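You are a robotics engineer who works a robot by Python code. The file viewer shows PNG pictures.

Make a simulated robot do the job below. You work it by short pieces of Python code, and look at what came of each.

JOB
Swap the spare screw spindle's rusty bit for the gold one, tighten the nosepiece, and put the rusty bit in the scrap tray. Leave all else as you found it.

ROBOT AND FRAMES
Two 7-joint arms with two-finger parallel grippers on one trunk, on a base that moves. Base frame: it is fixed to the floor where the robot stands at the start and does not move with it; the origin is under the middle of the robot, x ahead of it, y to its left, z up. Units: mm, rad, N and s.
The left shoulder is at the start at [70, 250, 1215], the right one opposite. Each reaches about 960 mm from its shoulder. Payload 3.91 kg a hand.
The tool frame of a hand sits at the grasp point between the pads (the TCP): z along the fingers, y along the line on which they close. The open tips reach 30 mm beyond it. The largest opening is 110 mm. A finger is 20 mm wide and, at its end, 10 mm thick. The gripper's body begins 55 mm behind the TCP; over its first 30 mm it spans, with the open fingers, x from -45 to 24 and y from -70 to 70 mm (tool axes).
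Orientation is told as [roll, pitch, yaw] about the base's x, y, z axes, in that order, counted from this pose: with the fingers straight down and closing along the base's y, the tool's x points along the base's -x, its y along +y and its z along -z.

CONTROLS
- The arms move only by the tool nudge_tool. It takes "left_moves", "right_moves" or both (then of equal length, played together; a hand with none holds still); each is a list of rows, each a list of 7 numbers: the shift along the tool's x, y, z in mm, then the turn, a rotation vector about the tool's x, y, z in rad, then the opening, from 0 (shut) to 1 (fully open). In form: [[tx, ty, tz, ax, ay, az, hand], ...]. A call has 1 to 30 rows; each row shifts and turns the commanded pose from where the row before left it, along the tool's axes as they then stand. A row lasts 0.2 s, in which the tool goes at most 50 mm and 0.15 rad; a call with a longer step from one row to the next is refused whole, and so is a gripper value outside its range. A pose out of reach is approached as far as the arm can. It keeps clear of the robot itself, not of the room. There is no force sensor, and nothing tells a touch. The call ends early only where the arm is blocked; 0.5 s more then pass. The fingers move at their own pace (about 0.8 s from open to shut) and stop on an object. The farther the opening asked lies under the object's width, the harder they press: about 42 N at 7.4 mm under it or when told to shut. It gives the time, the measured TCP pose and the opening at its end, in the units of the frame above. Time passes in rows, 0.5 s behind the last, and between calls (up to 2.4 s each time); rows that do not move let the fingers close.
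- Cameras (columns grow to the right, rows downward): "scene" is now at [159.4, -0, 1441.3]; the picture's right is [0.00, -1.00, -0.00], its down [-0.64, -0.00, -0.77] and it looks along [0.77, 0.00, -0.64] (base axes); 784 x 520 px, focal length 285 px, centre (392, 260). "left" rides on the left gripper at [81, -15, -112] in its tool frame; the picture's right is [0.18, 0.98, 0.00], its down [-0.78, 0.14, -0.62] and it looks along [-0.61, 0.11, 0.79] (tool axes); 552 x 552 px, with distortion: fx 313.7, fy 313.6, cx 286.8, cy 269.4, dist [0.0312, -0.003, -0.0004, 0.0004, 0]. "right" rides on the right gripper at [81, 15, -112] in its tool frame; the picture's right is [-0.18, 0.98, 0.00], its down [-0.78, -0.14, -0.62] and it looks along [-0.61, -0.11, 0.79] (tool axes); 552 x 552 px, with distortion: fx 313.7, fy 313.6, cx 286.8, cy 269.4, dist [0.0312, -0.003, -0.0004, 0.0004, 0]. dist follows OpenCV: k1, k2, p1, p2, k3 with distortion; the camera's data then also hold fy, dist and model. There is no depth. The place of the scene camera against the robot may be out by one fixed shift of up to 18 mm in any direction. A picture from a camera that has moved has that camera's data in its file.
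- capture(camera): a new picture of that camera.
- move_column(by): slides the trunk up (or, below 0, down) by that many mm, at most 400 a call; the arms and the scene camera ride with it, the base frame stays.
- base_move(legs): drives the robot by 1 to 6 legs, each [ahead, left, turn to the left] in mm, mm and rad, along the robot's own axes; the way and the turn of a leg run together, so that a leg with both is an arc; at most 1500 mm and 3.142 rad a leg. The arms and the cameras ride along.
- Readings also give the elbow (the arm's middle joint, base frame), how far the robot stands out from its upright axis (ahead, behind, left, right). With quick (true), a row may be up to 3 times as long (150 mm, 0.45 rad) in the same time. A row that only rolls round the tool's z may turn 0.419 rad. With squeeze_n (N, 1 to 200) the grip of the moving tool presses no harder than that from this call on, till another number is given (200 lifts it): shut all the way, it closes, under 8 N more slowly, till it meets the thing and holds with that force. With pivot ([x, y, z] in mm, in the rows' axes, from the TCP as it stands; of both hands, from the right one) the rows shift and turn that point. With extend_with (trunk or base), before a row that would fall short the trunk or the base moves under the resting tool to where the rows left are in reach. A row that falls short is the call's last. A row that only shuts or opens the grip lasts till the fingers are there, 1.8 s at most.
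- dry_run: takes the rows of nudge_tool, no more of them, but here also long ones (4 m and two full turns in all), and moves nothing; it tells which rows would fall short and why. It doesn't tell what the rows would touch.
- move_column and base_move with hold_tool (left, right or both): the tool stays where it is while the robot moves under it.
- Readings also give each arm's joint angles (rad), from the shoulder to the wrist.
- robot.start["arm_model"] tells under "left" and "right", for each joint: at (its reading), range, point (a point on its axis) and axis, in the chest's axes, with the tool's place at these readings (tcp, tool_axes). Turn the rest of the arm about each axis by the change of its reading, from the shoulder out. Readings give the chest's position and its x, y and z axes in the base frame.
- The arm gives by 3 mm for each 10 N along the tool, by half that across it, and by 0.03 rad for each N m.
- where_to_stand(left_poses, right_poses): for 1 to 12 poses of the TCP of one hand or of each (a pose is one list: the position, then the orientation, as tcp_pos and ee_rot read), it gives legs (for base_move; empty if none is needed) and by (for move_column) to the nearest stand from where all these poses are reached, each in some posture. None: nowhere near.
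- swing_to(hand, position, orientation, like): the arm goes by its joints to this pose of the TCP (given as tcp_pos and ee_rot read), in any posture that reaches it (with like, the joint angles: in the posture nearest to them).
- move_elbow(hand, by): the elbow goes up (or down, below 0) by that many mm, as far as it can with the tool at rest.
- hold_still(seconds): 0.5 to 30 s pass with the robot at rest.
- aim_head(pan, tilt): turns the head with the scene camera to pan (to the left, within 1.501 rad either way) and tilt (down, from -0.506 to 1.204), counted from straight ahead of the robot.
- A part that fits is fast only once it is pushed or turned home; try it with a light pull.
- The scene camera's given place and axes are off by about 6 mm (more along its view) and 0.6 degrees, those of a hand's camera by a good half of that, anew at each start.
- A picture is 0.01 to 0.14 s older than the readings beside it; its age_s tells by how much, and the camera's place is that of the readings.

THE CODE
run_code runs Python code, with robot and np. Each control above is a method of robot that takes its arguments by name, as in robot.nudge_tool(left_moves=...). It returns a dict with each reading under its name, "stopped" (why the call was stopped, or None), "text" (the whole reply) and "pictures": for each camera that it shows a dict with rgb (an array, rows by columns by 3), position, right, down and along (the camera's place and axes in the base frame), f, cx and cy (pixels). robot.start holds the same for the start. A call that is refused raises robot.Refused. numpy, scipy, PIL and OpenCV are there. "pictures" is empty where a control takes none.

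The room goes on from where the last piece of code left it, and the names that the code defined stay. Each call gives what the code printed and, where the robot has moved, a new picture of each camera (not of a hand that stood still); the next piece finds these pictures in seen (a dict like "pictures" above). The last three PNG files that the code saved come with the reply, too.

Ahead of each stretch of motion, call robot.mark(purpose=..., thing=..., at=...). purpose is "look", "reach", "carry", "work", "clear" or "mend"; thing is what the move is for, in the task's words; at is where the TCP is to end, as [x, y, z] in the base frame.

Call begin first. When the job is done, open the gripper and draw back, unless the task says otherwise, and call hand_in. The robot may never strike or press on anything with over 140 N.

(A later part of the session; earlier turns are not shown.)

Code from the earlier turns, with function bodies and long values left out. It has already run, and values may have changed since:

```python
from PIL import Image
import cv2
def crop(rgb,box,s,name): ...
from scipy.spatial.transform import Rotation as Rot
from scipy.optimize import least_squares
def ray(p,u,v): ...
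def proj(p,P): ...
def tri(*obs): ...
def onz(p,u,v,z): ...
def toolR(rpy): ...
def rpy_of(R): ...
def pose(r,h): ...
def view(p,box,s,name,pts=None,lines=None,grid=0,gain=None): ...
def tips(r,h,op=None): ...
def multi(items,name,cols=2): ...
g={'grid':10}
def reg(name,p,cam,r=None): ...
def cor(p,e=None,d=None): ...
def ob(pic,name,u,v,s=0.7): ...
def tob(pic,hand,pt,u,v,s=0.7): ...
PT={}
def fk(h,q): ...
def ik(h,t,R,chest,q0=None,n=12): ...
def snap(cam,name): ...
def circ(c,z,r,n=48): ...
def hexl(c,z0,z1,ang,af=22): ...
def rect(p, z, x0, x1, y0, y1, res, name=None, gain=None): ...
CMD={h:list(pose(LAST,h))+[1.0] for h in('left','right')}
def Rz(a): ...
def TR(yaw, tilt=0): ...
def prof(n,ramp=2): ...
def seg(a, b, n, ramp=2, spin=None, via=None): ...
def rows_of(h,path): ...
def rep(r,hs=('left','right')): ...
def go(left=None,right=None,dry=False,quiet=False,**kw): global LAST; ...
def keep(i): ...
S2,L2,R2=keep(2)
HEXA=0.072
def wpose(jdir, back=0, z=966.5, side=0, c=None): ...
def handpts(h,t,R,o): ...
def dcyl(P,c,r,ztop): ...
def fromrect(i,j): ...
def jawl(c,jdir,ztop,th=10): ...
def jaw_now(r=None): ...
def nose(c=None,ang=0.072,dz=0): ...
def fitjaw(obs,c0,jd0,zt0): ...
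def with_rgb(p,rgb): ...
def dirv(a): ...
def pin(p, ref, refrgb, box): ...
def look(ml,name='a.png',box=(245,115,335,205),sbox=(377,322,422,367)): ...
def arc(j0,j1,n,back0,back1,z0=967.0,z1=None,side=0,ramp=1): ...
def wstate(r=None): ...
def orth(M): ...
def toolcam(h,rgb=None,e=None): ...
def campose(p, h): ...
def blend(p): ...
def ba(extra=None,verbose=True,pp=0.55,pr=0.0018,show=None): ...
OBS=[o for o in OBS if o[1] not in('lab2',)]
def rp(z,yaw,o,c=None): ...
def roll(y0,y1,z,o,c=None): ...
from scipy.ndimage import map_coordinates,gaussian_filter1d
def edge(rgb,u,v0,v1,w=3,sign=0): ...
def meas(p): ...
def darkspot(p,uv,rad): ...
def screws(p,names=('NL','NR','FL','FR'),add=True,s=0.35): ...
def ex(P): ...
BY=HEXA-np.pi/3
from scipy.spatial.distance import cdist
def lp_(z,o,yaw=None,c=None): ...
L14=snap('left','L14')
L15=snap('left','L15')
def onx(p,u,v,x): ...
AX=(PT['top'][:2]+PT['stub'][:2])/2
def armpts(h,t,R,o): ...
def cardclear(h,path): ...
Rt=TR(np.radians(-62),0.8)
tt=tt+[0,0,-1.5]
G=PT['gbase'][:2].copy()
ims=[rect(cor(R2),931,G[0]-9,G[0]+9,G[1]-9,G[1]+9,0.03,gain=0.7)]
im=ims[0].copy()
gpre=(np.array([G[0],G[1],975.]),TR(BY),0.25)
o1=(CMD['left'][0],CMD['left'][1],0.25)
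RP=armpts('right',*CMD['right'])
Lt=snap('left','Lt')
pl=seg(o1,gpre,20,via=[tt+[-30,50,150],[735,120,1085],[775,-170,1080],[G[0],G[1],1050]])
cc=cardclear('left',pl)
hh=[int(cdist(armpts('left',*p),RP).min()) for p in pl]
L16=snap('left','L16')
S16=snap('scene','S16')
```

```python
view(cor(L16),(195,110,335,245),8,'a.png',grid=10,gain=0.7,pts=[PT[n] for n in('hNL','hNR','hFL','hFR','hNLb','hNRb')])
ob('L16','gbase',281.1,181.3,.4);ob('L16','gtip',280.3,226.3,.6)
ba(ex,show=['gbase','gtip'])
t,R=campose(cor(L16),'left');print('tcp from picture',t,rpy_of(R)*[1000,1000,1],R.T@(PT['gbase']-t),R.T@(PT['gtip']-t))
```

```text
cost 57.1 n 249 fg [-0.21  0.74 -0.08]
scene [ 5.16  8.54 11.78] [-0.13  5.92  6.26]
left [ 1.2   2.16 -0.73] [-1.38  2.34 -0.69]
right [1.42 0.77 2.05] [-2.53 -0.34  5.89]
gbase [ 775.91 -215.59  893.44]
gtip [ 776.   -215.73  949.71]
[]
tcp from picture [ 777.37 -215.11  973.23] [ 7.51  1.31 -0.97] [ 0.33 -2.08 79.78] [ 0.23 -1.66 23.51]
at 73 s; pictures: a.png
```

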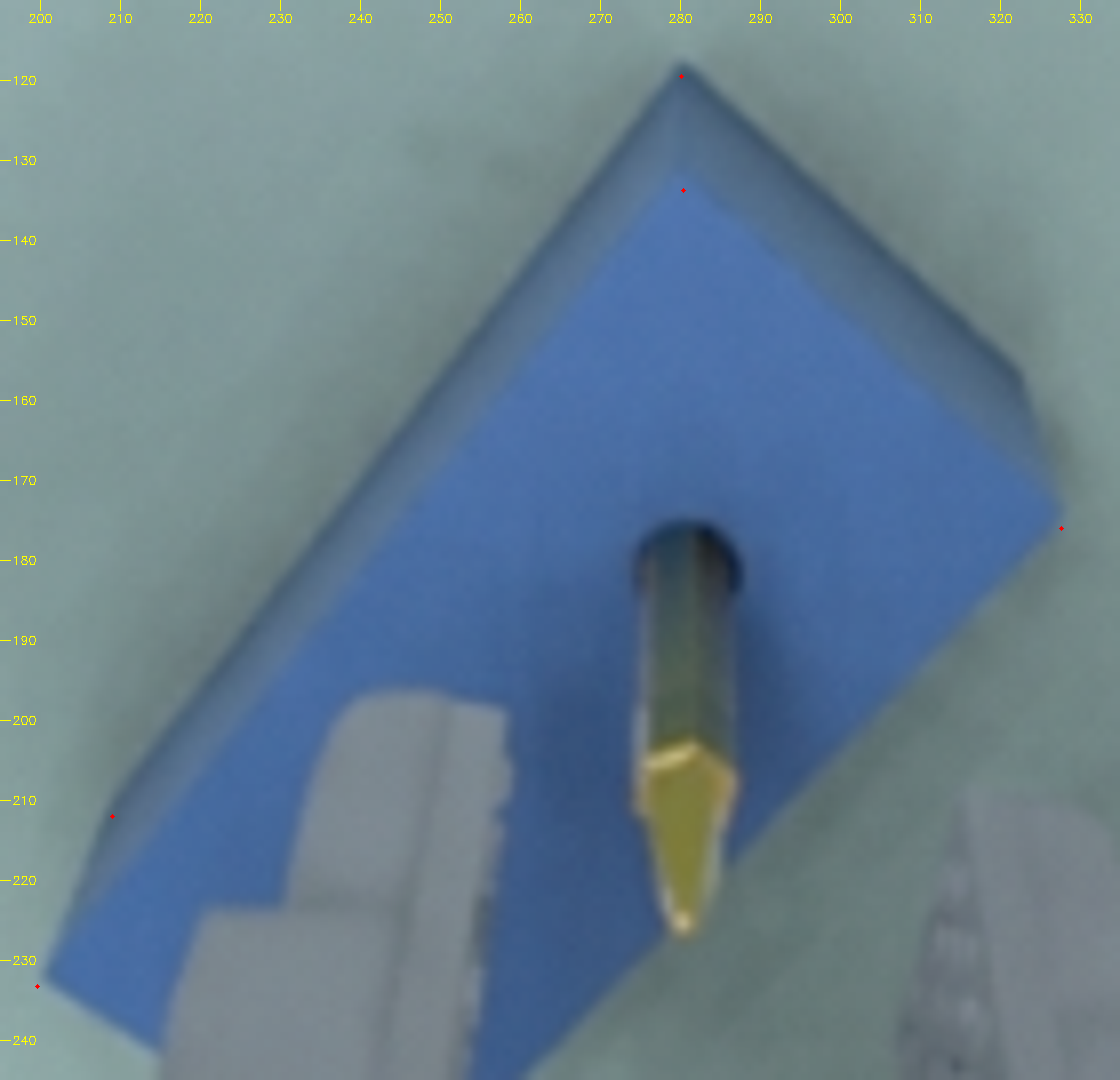

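```python
G=(PT['gbase'][:2]+PT['gtip'][:2])/2
CMD['left'][0]=t.copy()
r=go(seg(CMD['left'],lp_(930.2,0.16,c=G),5)+[lp_(930.2,0,c=G)])
L17=snap('left','L17');multi([(L14,(250,160,325,295),7,dict(grid=10,gain=0.6)),(L17,(250,160,325,295),7,dict(grid=10,gain=0.6))],'a.png')
```

```text
t 74.4 chest [222.6, -25.3, 1218.9]
left tcp [ 777.2 -216.9  931.8] rot [0.0, 0.002, -0.974] open 5.5 | err [ 1.25 -1.24  1.6 ] [1.7 1.1 1.2] q [1.37, -0.175, -1.566, 1.169, 1.37, -1.531, 0.367]
at 74 s; pictures: scene, left, a.png
```

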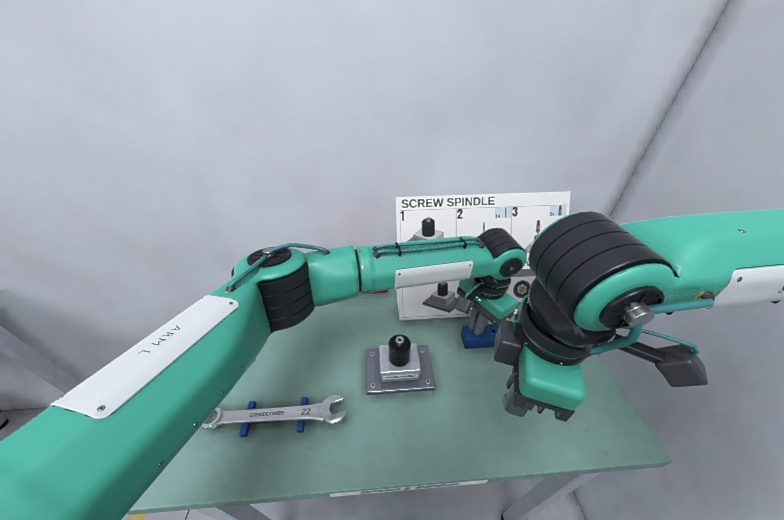

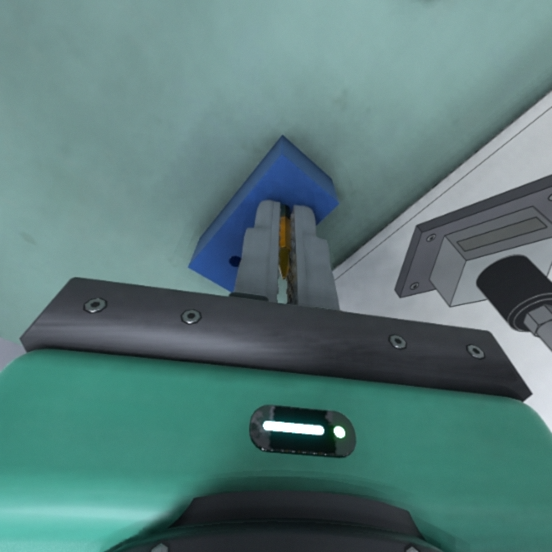

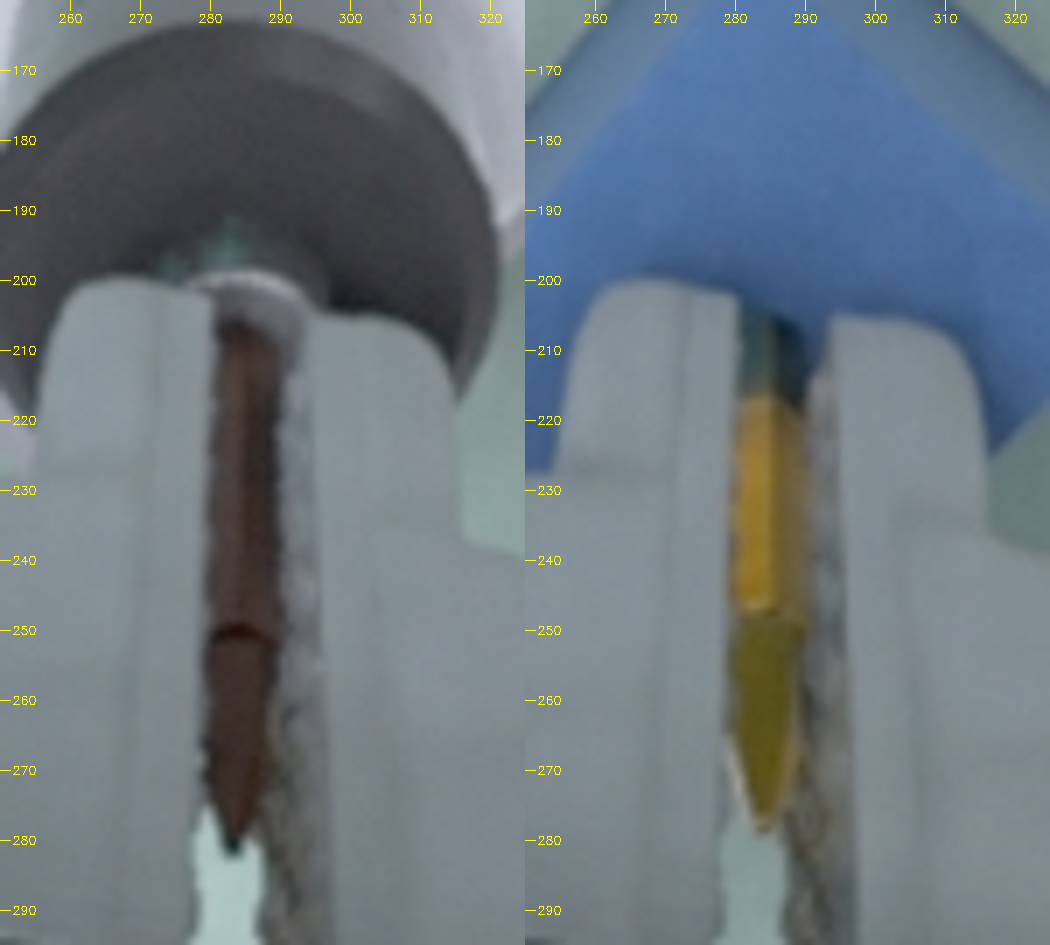

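```python
u1=lp_(972,0,c=G);b=lp_(1044,0)
pl=[lp_(930.2+z,0,c=G) for z in(4,11,20,31)]+[u1]+seg(u1,b,11,via=[[G[0],G[1],1040],[760,-130,1075],[AX[0],AX[1],1075]],ramp=1)
pl=pl[:-2]+seg(pl[-3],b,3,ramp=1)
print(np.array([p[0]-[0,0,67] for p in pl]).round());print(min(cardclear('left',pl)),min(int(cdist(armpts('left',*p),RP).min()) for p in pl))
robot.mark(purpose='carry',thing='gold bit',at=[float(AX[0]),float(AX[1]),1010])
r=go(pl)
L18=snap('left','L18');S18=snap('scene','S18')
multi([(L15,(260,160,310,225),12,dict(grid=5,gain=0.6)),(L18,(260,160,310,225),12,dict(grid=5,gain=0.6)),(S18,(385,315,418,358),18,dict(gain=0.7,grid=5))],'a.png',cols=3)
```

```text
[[ 776. -216.  867.]
 [ 776. -216.  874.]
 [ 776. -216.  883.]
 [ 776. -216.  894.]
 [ 776. -216.  905.]
 [ 776. -214.  918.]
 [ 774. -205.  941.]
 [ 769. -189.  961.]
 [ 762. -167.  976.]
 [ 753. -142.  987.]
 [ 742. -116.  994.]
 [ 730.  -92.  997.]
 [ 719.  -70.  996.]
 [ 710.  -53.  991.]
 [ 708.  -50.  988.]
 [ 705.  -45.  981.]
 [ 704.  -42.  977.]]
50 41
t 78.3 chest [223.2, -25.8, 1214.3]
left tcp [ 703.5  -43.1 1044.9] rot [0.0, 0.002, -0.974] open 5.4 | err [-0.11 -0.63  0.9 ] [1.7 1.1 1.2] q [1.494, 0.29, -1.431, 1.862, 1.531, -1.705, 0.583]
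at 78 s; pictures: scene, left, a.png
```

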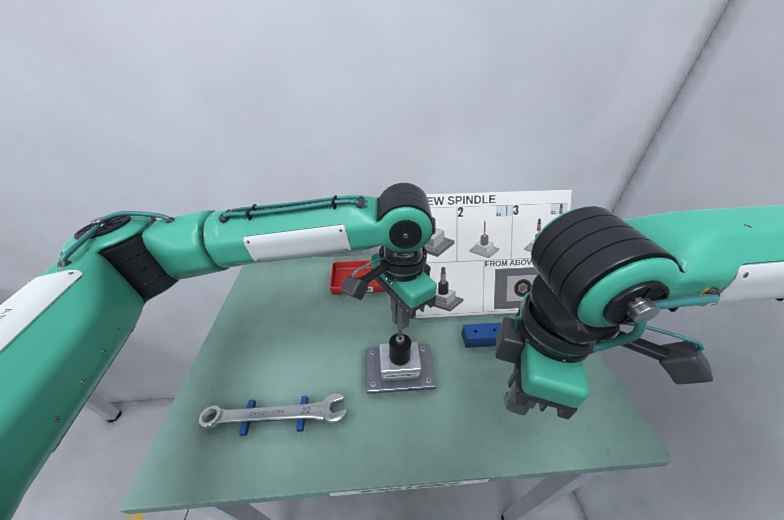

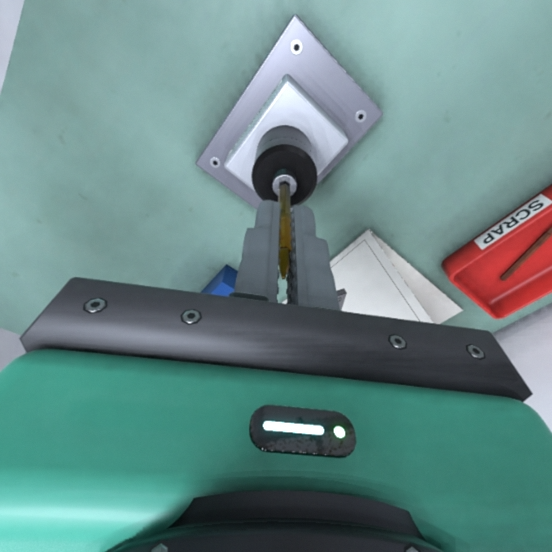

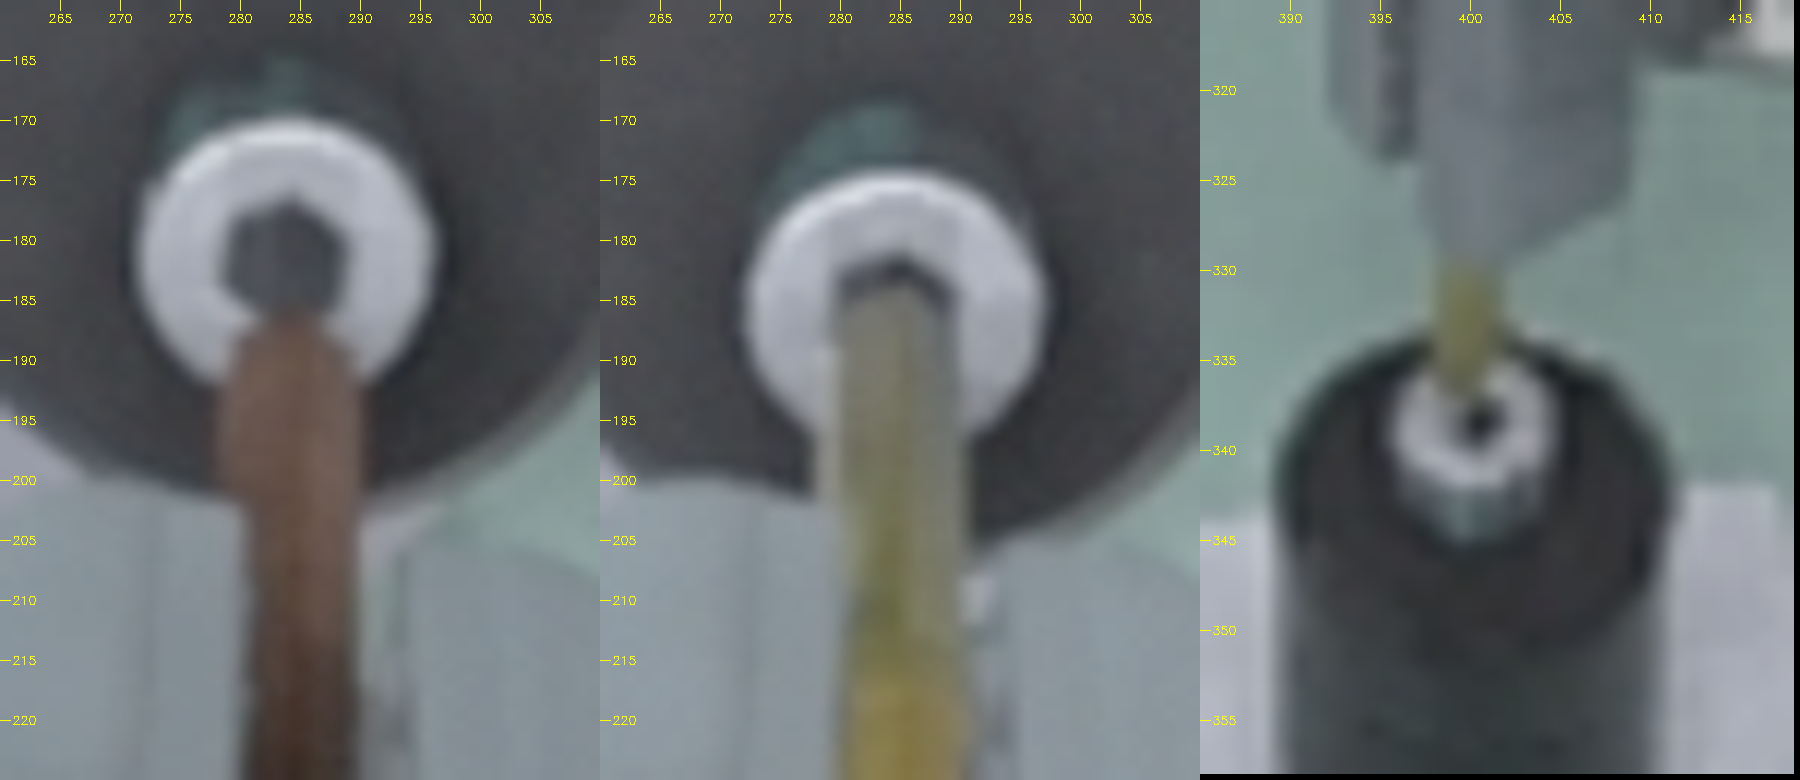

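```python
screws(L18,('NL','NR','FL'));screws(S18,s=0.5);ob('L18','stub',284.7,185.8,.3);ob('S18','stub',400.25,338.5,.4)
for a in [('L16','hNL',280.3,131.3),('L16','hNLb',280.4,117.4),('L16','hFL',328.3,174),('L16','hNR',200.3,231.8)]: ob(*a)
ba(ex,show=['stub','gbase','gtip'])
AX=(PT['top'][:2]+PT['stub'][:2])/2
t,R=campose(cor(L18),'left');print('tcp from picture',t,rpy_of(R)*[1000,1000,1],'stub in tool',R.T@(PT['stub']-t))
tl=toolcam('left',L18['rgb'])
for dz in(0,0.5,1,1.5,2):
    print(dz,'tip',onz(tl,284,279.6,-19.8+dz),'shoulder',onz(tl,284.8,247.3,-1.9+dz),'end',onz(tl,284.6,183.8,65.2+dz))
print('rusty','tip',onz(tl,283.4,282.4,-19.8),'shoulder',onz(tl,284,250,-1.9),'end',onz(tl,284.3,185.8,65.2))
def bitl(c,R,t,ze):
    a=np.arange(7)*np.pi/3;b=np.stack([c[0]+3.67*np.cos(a),c[1]+3.67*np.sin(a),np.full(7,ze)],1);u=b-[0,0,35]
    return [t+b@R.T]+[t+np.array([b[i],u[i]])@R.T for i in range(6)]
ml=bitl((1.2,0),R,t,66)+hexl(AX,968,968,HEXA,6.7)[:1]+[circ(AX,968,8)]
multi([(cor(L18),(266,168,304,212),20,dict(lines=ml,gain=0.6)),(cor(S18),(390,324,412,347),36,dict(gain=0.7,lines=ml))],'a.png')
```

```text
L18 NL pred [295.5   47.63] found [296.61  47.45 -90.31]
L18 NR pred [214.36 163.35] found [215.19 162.97 -49.66]
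L18 FL pred [360.03 116.97] found [360.86 116.76 -56.  ]
S18 NL pred [373.16 384.  ] found [373.36 383.92 -20.89]
S18 NR pred [428.44 380.16] found [428.71 380.22 -21.76]
S18 FL pred [372.57 352.23] found [372.79 352.22 -16.28]
S18 FR pred [422.97 349.1 ] found [419.59 349.73 -16.04]
cost 102.6 n 275 fg [-0.22  0.71 -0.09]
scene [ 4.45  8.55 11.59] [0.11 7.27 5.96]
left [ 1.18  2.2  -0.62] [-1.05  2.37 -0.7 ]
right [1.36 0.76 2.2 ] [-2.5  -0.03  5.71]
stub [703.68 -42.47 968.1 ]
gbase [ 775.83 -215.68  893.62]
gtip [ 775.86 -215.75  949.99]
[('S18', 'FR', [2.9, -0.5])]
tcp from picture [ 702.92  -42.2  1044.8 ] [ 0.56  2.83 -0.97] stub in tool [-0.87  0.43 76.7 ]
0 tip [  1.8    0.14 -19.8 ] shoulder [ 4.95 -0.17 -1.9 ] end [ 5.18 -0.59 65.2 ]
0.5 tip [  1.39   0.21 -19.3 ] shoulder [ 4.62 -0.12 -1.4 ] end [ 4.98 -0.55 65.7 ]
1 tip [  0.98   0.28 -18.8 ] shoulder [ 4.28 -0.06 -0.9 ] end [ 4.77 -0.52 66.2 ]
1.5 tip [  0.56   0.35 -18.3 ] shoulder [ 3.95 -0.   -0.4 ] end [ 4.56 -0.48 66.7 ]
2 tip [  0.15   0.42 -17.8 ] shoulder [3.62 0.06 0.1 ] end [ 4.36 -0.44 67.2 ]
rusty tip [  0.34   0.16 -19.8 ] shoulder [ 3.5  -0.27 -1.9 ] end [ 3.92 -0.54 65.2 ]
at 78 s; pictures: a.png
```

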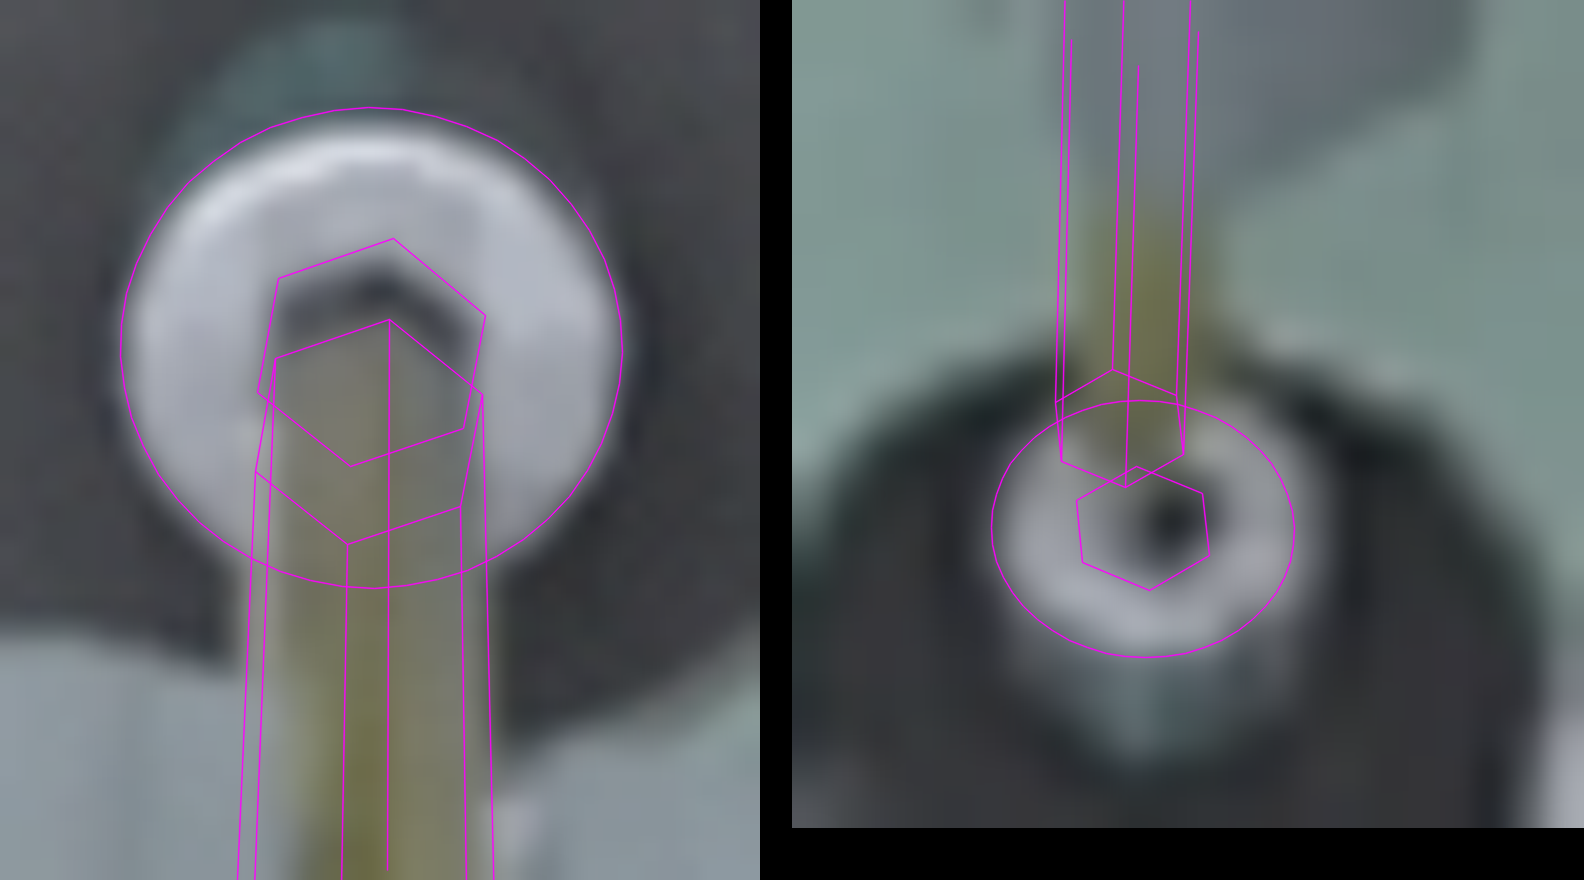

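```python
OBS=[o for o in OBS if not(o[0]=='S18' and o[1]=='FR')]
ba(ex,show=['stub']);AX=(PT['top'][:2]+PT['stub'][:2])/2
t,R=campose(cor(L18),'left');st=R.T@(PT['stub']-t);print(st)
def tmove(h,d,o=None):
    t,R,o0=CMD[h];return (t+R@np.array(d,float),R,o0 if o is None else o)
d=st-np.array([1.1,-0.5,66.2]);d[2]-=2.5;print(d)
r=go(seg(CMD['left'],tmove('left',d),3,ramp=1))
L19=snap('left','L19');S19=snap('scene','S19')
multi([(L18,(266,168,304,212),16,dict(grid=5,gain=0.6)),(L19,(266,168,304,212),16,dict(grid=5,gain=0.6)),(S19,(390,324,412,347),28,dict(gain=0.7,grid=5))],'a.png',cols=3)
```

```text
cost 59.6 n 273 fg [-0.22  0.73 -0.08]
scene [ 5.21  8.56 11.82] [-0.1   5.7   6.31]
left [ 1.2   2.17 -0.75] [-1.32  2.29 -0.61]
right [1.41 0.78 2.08] [-2.45 -0.31  5.92]
stub [703.67 -42.45 968.04]
[]
[-0.88  0.44 76.75]
[-1.98  0.94  8.05]
t 79.4 chest [223.2, -25.8, 1214.3]
left tcp [ 706.2  -43.5 1037.7] rot [0.0, 0.002, -0.974] open 5.4 | err [0.7  0.08 1.75] [1.7 1.1 1.2] q [1.484, 0.288, -1.44, 1.855, 1.515, -1.696, 0.578]
at 79 s; pictures: scene, left, a.png
```

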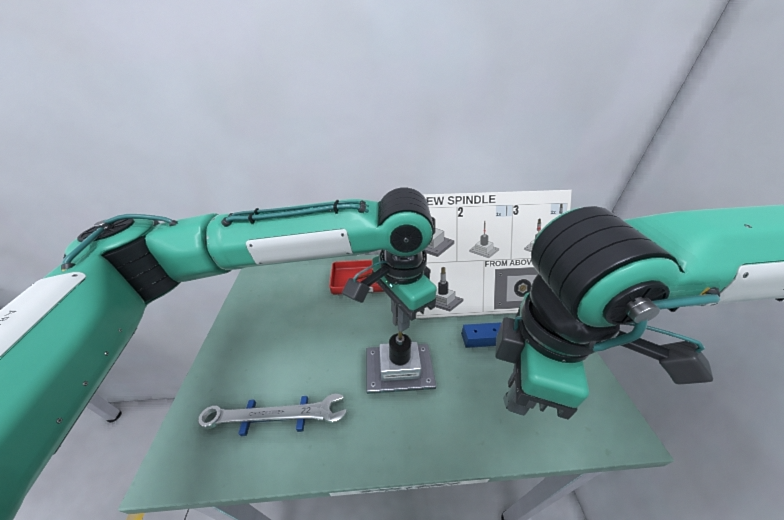

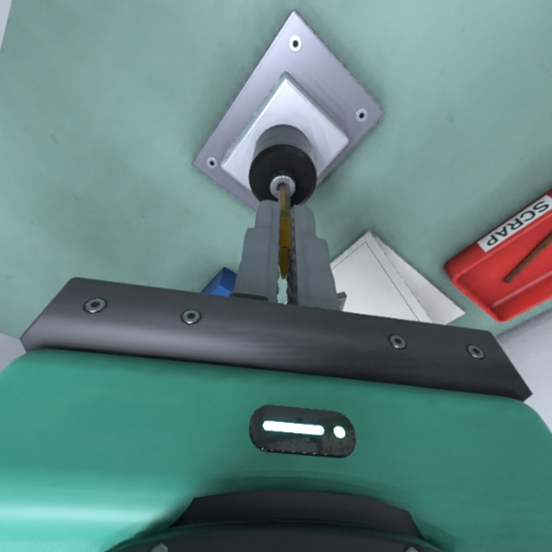

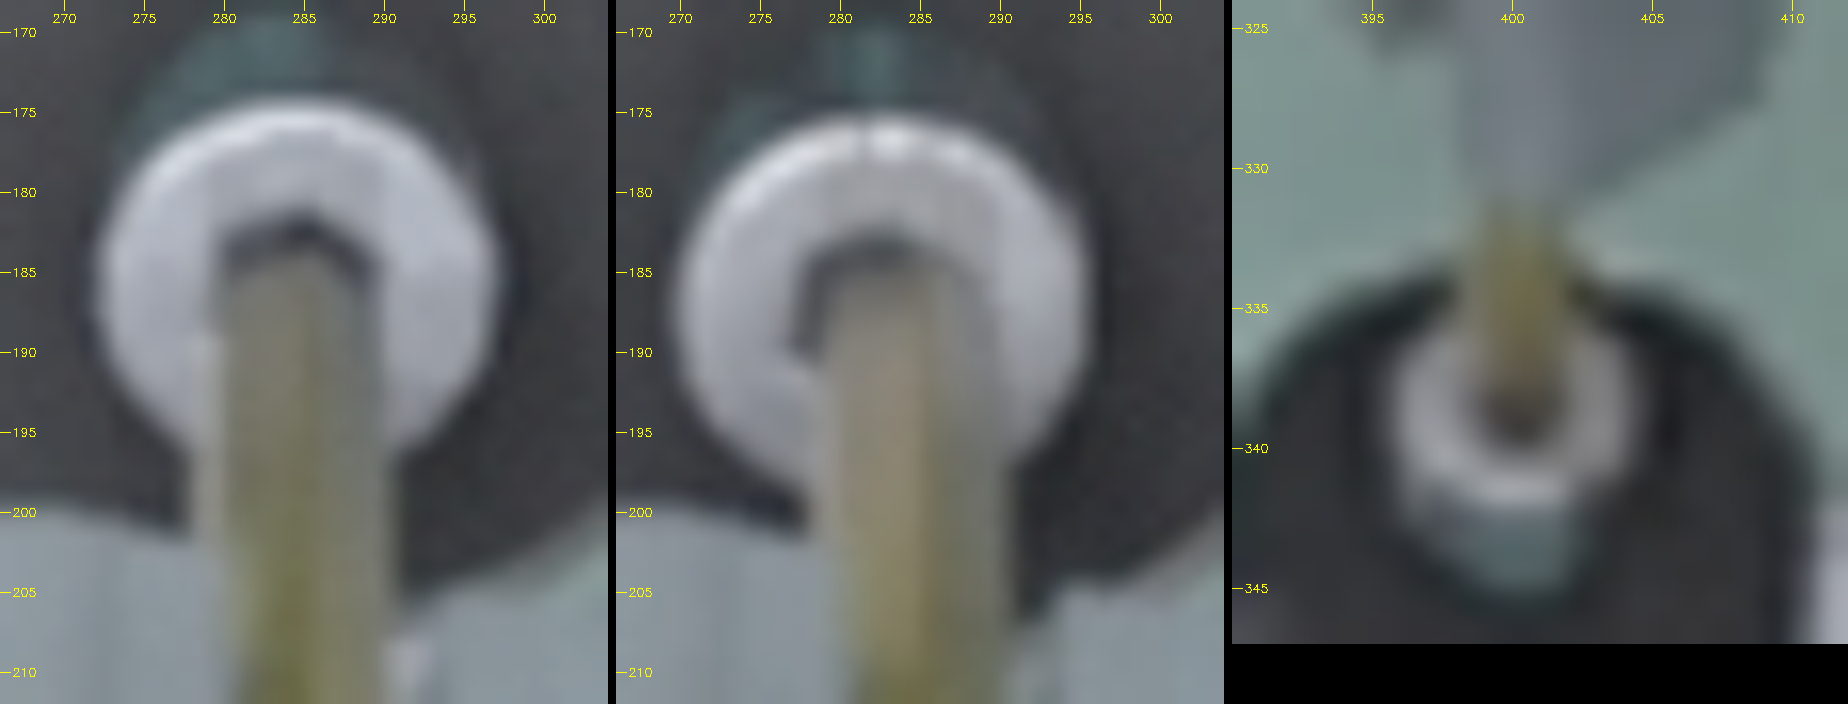

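```python
from scipy.ndimage import gaussian_filter
def planegrid(p,box,z,ss=6):
    x0,y0,x1,y1=box;U,V=np.meshgrid(x0+(np.arange((x1-x0)*ss)+.5)/ss,y0+(np.arange((y1-y0)*ss)+.5)/ss)
    K=np.array([[p['f'],0,p['cx']],[0,p['fy'],p['cy']],[0,0,1.]])
    xy=cv2.undistortPoints(np.stack([U.ravel(),V.ravel()],1)[:,None,:],K,np.array(p['dist']))[:,0]
    d=p['along']+xy[:,:1]*p['right']+xy[:,1:]*p['down'];P=p['position']+d*((z-p['position'][2])/d[:,2:])
    return P[:,0].reshape(U.shape),P[:,1].reshape(U.shape)
def hexd(X,Y,ang): return np.max([X*np.cos(ang+np.pi/6+k*np.pi/3)+Y*np.sin(ang+np.pi/6+k*np.pi/3) for k in range(6)],0)
def down(a,ss): return a.reshape(a.shape[0]//ss,ss,a.shape[1]//ss,ss).mean((1,3))
pc=cor(L15);box=(272,170,296,194);X,Y=planegrid(pc,box,968);I=pc['rgb'][box[1]:box[3],box[0]:box[2]].astype(float).mean(2)
Xs,Ys=down(X,6)-AX[0],down(Y,6)-AX[1];UU,VV=np.meshgrid(np.arange(box[0],box[2])+.5,np.arange(box[1],box[3])+.5)
mask=(np.hypot(Xs,Ys)<5.6)&~((VV>184.5+0.45*np.abs(UU-284.3)))
def model(x):
    m=1/(1+np.exp(np.clip((hexd(X-AX[0]-x[0],Y-AX[1]-x[1],x[2])-x[3]/2)/0.04,-40,40)))
    m=down(gaussian_filter(m,x[4]*6),6);return (x[5]+x[7]*Xs+x[8]*Ys)*(1-m)+x[6]*m
s=least_squares(lambda x:(model(x)-I)[mask],[0,0,HEXA,6.7,0.6,150,60,0,0],diff_step=None,x_scale=[1,1,.1,1,1,50,50,5,5])
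cov=np.linalg.inv(s.jac.T@s.jac)*np.var(s.fun);print(s.x,np.degrees(s.x[2]),np.sqrt(np.diag(cov))[:4]*[1,1,57.3,1],np.std(s.fun))
t,R=campose(pc,'left');print('tool x bearing',np.degrees(np.arctan2(R[1,0],R[0,0]))-120,'plate',np.degrees(np.arctan2(*(PT['FL']+PT['FR']-PT['NL']-PT['NR'])[[1,0]])))
o=np.hstack([I,model(s.x),mask*100+50]);Image.fromarray(np.clip(o,0,255).astype(np.uint8)).resize((72*16,24*16),Image.NEAREST).save('a.png')
def stubfit(p,uv0,skip=0.75):
    gimg=p['rgb'].astype(float).mean(2);pts=[]
    for a in np.linspace(-np.pi/2-2.2,-np.pi/2+2.2,60):
        rr=np.arange(9,17,0.1);pr_=map_coordinates(gimg,[uv0[1]+rr*np.sin(a)-.5,uv0[0]+rr*np.cos(a)-.5],order=3)
        k=np.argmin(np.gradient(pr_));pts.append((uv0[0]+rr[k]*np.cos(a),uv0[1]+rr[k]*np.sin(a)))
    return np.array(pts)
for p,uv,z in((L15,(283.8,181.5),82.0),(L18,(284.7,185.8),76.75),(L19,(282.8,187.3),69.2)):
    q=np.array([onz(tl,u,v,z)[:2] for u,v in stubfit(p,uv)])
    f=least_squares(lambda x:np.hypot(q[:,0]-x[0],q[:,1]-x[1])-x[2],[0,0,7.8],loss='soft_l1',f_scale=0.1);print(p['name'],f.x,np.std(f.fun).round(2),proj(tl,[f.x[0],f.x[1],z]))
for p in(L18,L19):
    screws(p,('NL','NR','FL'),add=False)
    for v in(198,199,200): print(p['name'],v,p['rgb'][v,275:294].astype(int).sum(1)//3)
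```

```text
[  0.36  -0.22   0.08   6.85   0.69 137.38  34.13  -0.71   0.37] 4.738695113563113 [0.02 0.02 0.99 0.03] 5.4135508425675525
tool x bearing 4.322548409210825 plate 4.126777968177083
L15 [-0.69 -0.13  7.79] 0.1 [[283.8  182.01]]
L18 [-1.34  0.51  7.75] 0.08 [[284.56 186.44]]
L19 [ 0.71 -1.01  7.77] 0.1 [[282.65 187.92]]
L18 NL pred [296.62  47.37] found [296.61  47.45 -90.3 ]
L18 NR pred [215.23 163.08] found [215.19 162.97 -49.65]
L18 FL pred [360.98 116.77] found [360.86 116.76 -55.98]
L18 198 [27 24 41 82 89 66 58 59 60 57 56 63 63 65 65 43 22 19 19]
L18 199 [24 22 41 80 88 66 59 60 61 58 60 63 64 65 63 42 22 19 20]
L18 200 [34 27 43 84 89 69 63 61 59 56 59 63 65 66 65 43 22 19 20]
L19 NL pred [294.08  44.06] found [295.48  43.76 -89.25]
L19 NR pred [211.24 163.19] found [212.04 163.33 -49.53]
L19 FL pred [360.39 115.63] found [361.73 115.61 -56.1 ]
L19 198 [24 35 56 88 95 84 81 81 81 76 64 57 58 61 58 38 18 14 13]
L19 199 [17 17 34 74 93 82 80 81 80 76 63 58 59 61 58 37 17 13 14]
L19 200 [29 23 33 73 92 83 79 80 78 75 62 58 58 61 56 37 18 13 15]
at 79 s; pictures: a.png
```

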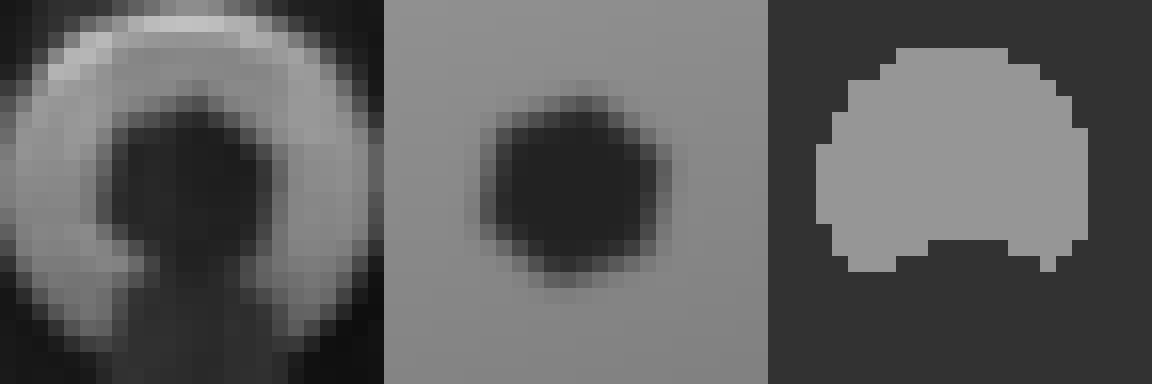

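```python
def setob(pic,n,u,v,s):
    global OBS
    OBS=[o for o in OBS if not(o[0]==pic and o[1]==n)];ob(pic,n,u,v,s)
setob('L15','stub',283.8,182.0,.25);setob('L18','stub',284.56,186.44,.25);setob('L19','stub',282.65,187.92,.25);setob('L13','stub',285.9,178.8,.4)
screws(L19,('NL','NR','FL'))
ba(ex,show=['stub']);AX=(PT['top'][:2]+PT['stub'][:2])/2
for p in(L14,L15,L18,L19):
    t,R=campose(cor(p),'left');print(p['name'],t,R.T@(PT['stub']-t))
st=R.T@(PT['stub']-t);tl=toolcam('left')
st=onz(tl,282.65,187.92,st[2]);bc=onx(tl,284.3,199.5,1.05);print('stub',st,'bit centre',bc)
d=np.array([st[0]-1.05,st[1]-(bc[1]-0.1),st[2]-66-1.0]);print(d)
r=go(seg(CMD['left'],tmove('left',d),2,ramp=1))
def stubnow(name,z):
    p=snap('left',name);q=np.array([onz(tl,u,v,z)[:2] for u,v in stubfit(p,(283.8,188.3))])
    f=least_squares(lambda x:np.hypot(q[:,0]-x[0],q[:,1]-x[1])-x[2],[0,0,7.8],loss='soft_l1',f_scale=0.1);print(name,f.x,np.std(f.fun).round(2),proj(tl,[f.x[0],f.x[1],z]));return p,f.x
L20,xx=stubnow('L20',67);screws(L20,('NL','NR','FL'),add=False)
multi([(L19,(266,168,304,212),16,dict(grid=5,gain=0.6)),(L20,(266,168,304,212),16,dict(grid=5,gain=0.6))],'a.png')
```

```text
L19 NL pred [294.08  44.06] found [295.48  43.76 -89.25]
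L19 NR pred [211.24 163.19] found [212.04 163.33 -49.53]
L19 FL pred [360.39 115.63] found [361.73 115.61 -56.1 ]
cost 64.6 n 281 fg [-0.21  0.73 -0.08]
scene [ 5.28  8.42 11.82] [-0.09  5.65  6.4 ]
left [ 1.18  2.07 -0.73] [-1.82  2.32 -0.54]
right [1.38 0.79 2.05] [-2.5  -0.26  6.03]
stub [703.77 -42.56 968.76]
[('R12', 'rtip', [0.3, -1.0])]
L14 [ 704.01  -42.82 1008.58] [ 0.24 -0.21 39.82]
L15 [ 703.73  -42.14 1050.08] [-0.38 -0.24 81.32]
L18 [ 702.94  -42.13 1044.82] [-1.03  0.41 76.06]
L19 [ 705.3   -42.94 1037.41] [ 1.05 -1.1  68.66]
stub [ 0.95 -1.06 68.66] bit centre [ 1.05  0.03 52.82]
[-0.1  -0.99  1.66]
t 80.2 chest [223.2, -25.8, 1214.3]
left tcp [ 704.7  -43.1 1035.3] rot [0.0, 0.002, -0.974] open 5.4 | err [-0.04  1.12  1.01] [1.7 1.1 1.2] q [1.48, 0.288, -1.442, 1.857, 1.511, -1.695, 0.579]
L20 [1.03 0.2  7.77] 0.09 [[284.69 189.28]]
L20 NL pred [298.25  45.89] found [297.12  44.32 -89.66]
L20 NR pred [214.17 165.32] found [213.01 164.25 -50.24]
L20 FL pred [364.5  117.66] found [363.58 116.39 -58.84]
at 80 s; pictures: scene, a.png
```

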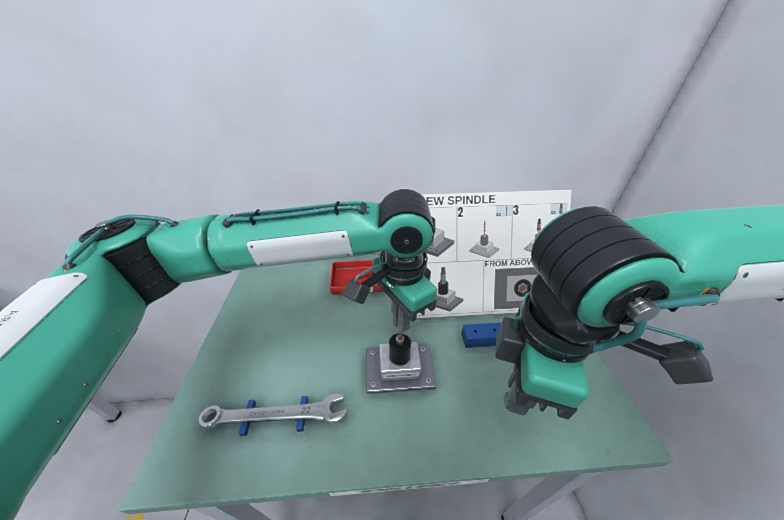

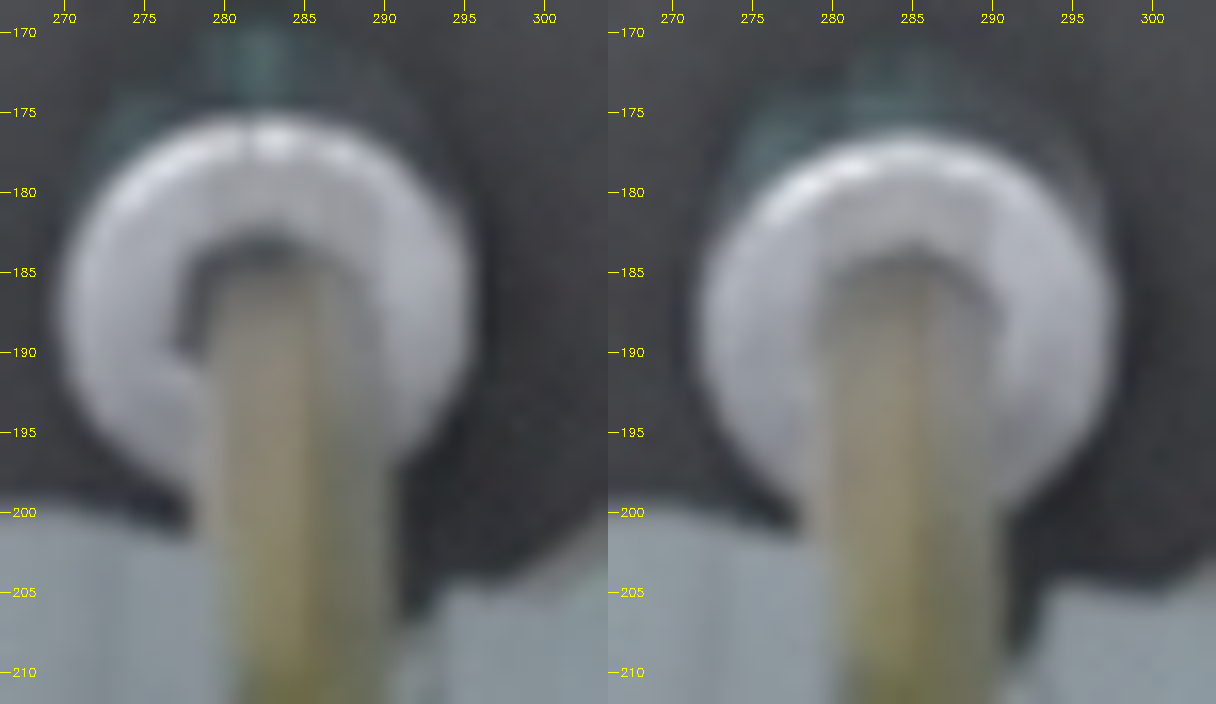

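```python
robot.mark(purpose='work',thing='gold bit',at=[704.7,-43.1,1009])
r=go(seg(CMD['left'],tmove('left',[0,0.15,7]),4,ramp=1))
L21=snap('left','L21');screws(L21,('NL','NR','FL'),add=False)
multi([(L20,(255,160,315,295),8,dict(grid=10,gain=0.6)),(L21,(255,160,315,295),8,dict(grid=10,gain=0.6))],'a.png')
```

```text
t 81.2 chest [223.2, -25.8, 1214.3]
left tcp [ 703.3  -42.5 1027.8] rot [0.0, 0.002, -0.974] open 5.4 | err [-1.56  1.63  0.51] [1.7 1.1 1.2] q [1.47, 0.288, -1.45, 1.861, 1.499, -1.688, 0.579]
L21 NL pred [297.49  49.49] found [297.61  46.   -91.04]
L21 NR pred [212.19 170.31] found [211.92 167.63 -52.1 ]
L21 FL pred [365.17 122.11] found [365.33 119.21 -59.56]
at 81 s; pictures: scene, left, a.png
```

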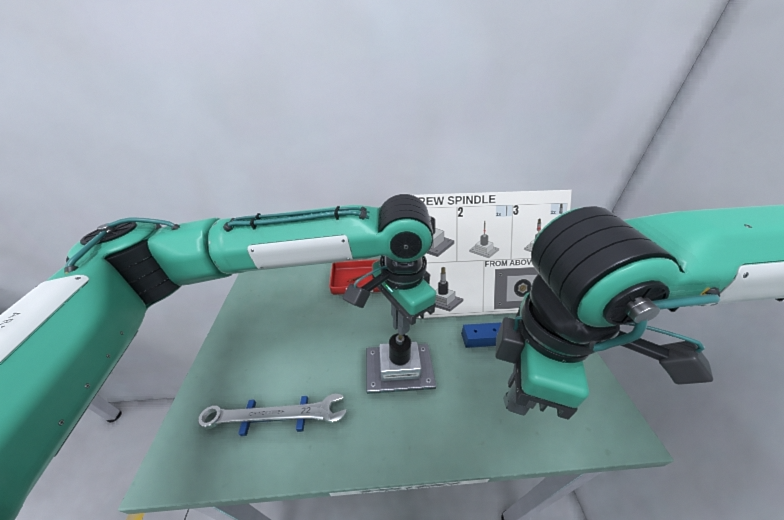

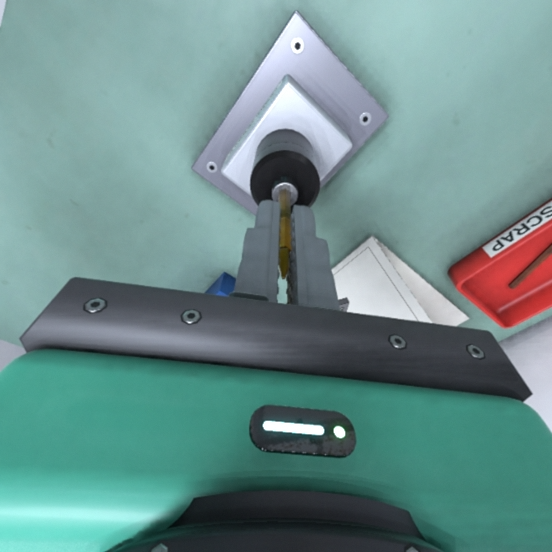

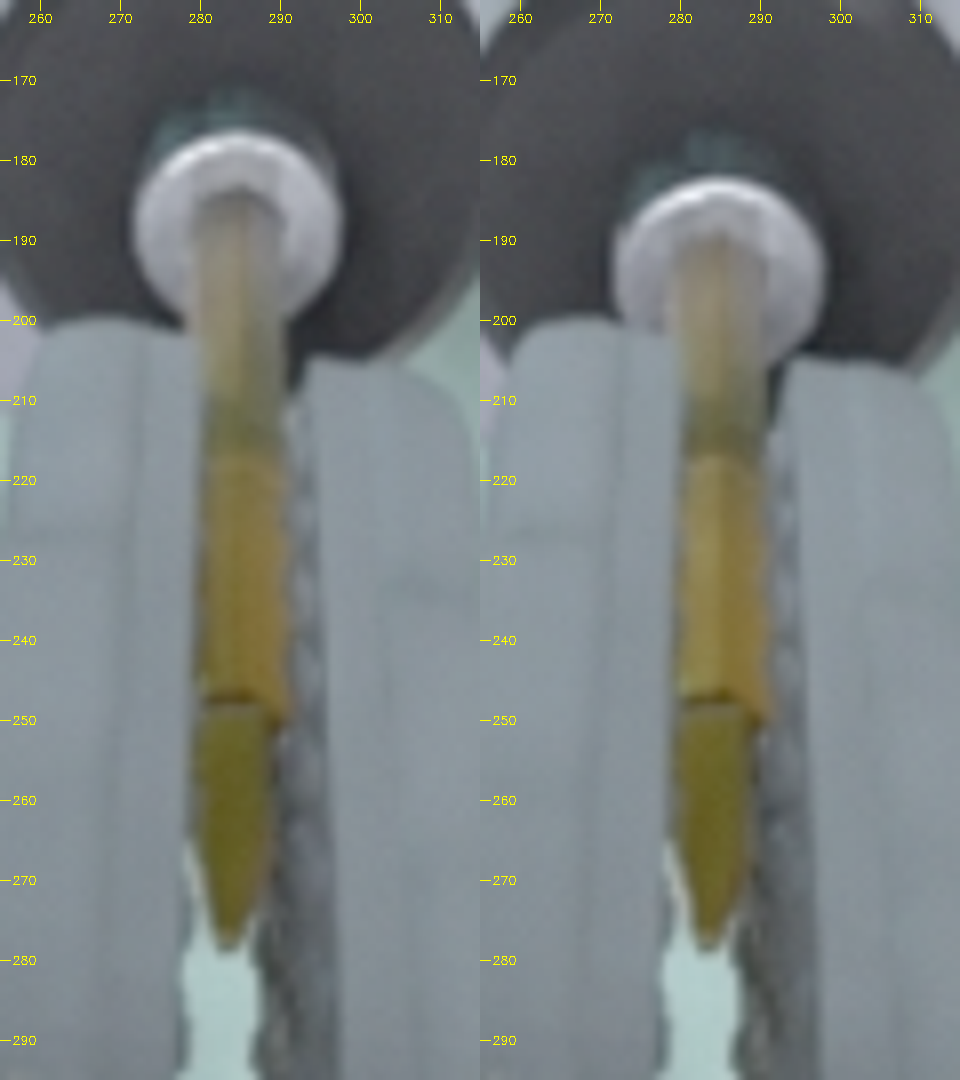

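```python
z0=CMD['left'][0][2];print(z0)
c0=CMD['left'][0][:2].copy()
r=go([lp_(z,0,c=c0) for z in(1024,1019,1014,1010,1007,1004,1002)])
L22=snap('left','L22')
def pnp(p,h,names=('NL','NR','FL')):
    pc=cor(p);t,R=campose(pc,h);uv=[]
    for n in names:
        rad=max(0.9,2.2*pc['f']/((PT[n]-pc['position'])@pc['along']));uv.append(darkspot(p,proj(pc,PT[n])[0],rad)[:2])
    P=np.array([PT[n] for n in names]);tc=toolcam(h);Rr=toolR(p['r'][h+'_ee_rot']);R=orth(R+Rr)
    def f(x):
        RR=Rot.from_rotvec(x[3:]).as_matrix()@R
        return np.r_[((proj(tc,(P-x[:3])@RR)-uv)/0.12).ravel(),x[3:]/0.0015]
    s=least_squares(f,np.r_[t,0,0,0]);return s.x[:3]
for p in(L14,L20,L21,L22): print(p['name'],pnp(p,'left'))
multi([(L14,(255,160,315,295),8,dict(grid=10,gain=0.6)),(L22,(255,160,315,295),8,dict(grid=10,gain=0.6))],'a.png')
```

```text
1027.2888057911719
t 82.7 chest [222.1, -23.8, 1215.0]
left tcp [ 704.3  -43.4 1009.3] rot [0.006, 0.002, -0.973] open 5.4 | err [-0.56  0.73  7.3 ] [ 5.  -3.8  2.2] q [1.442, 0.286, -1.471, 1.852, 1.463, -1.669, 0.572]
L14 [ 704.03  -42.75 1008.51]
L20 [ 704.41  -43.68 1035.52]
L21 [ 703.96  -43.38 1028.84]
L22 [ 703.95  -43.77 1009.54]
at 83 s; pictures: scene, left, a.png
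```

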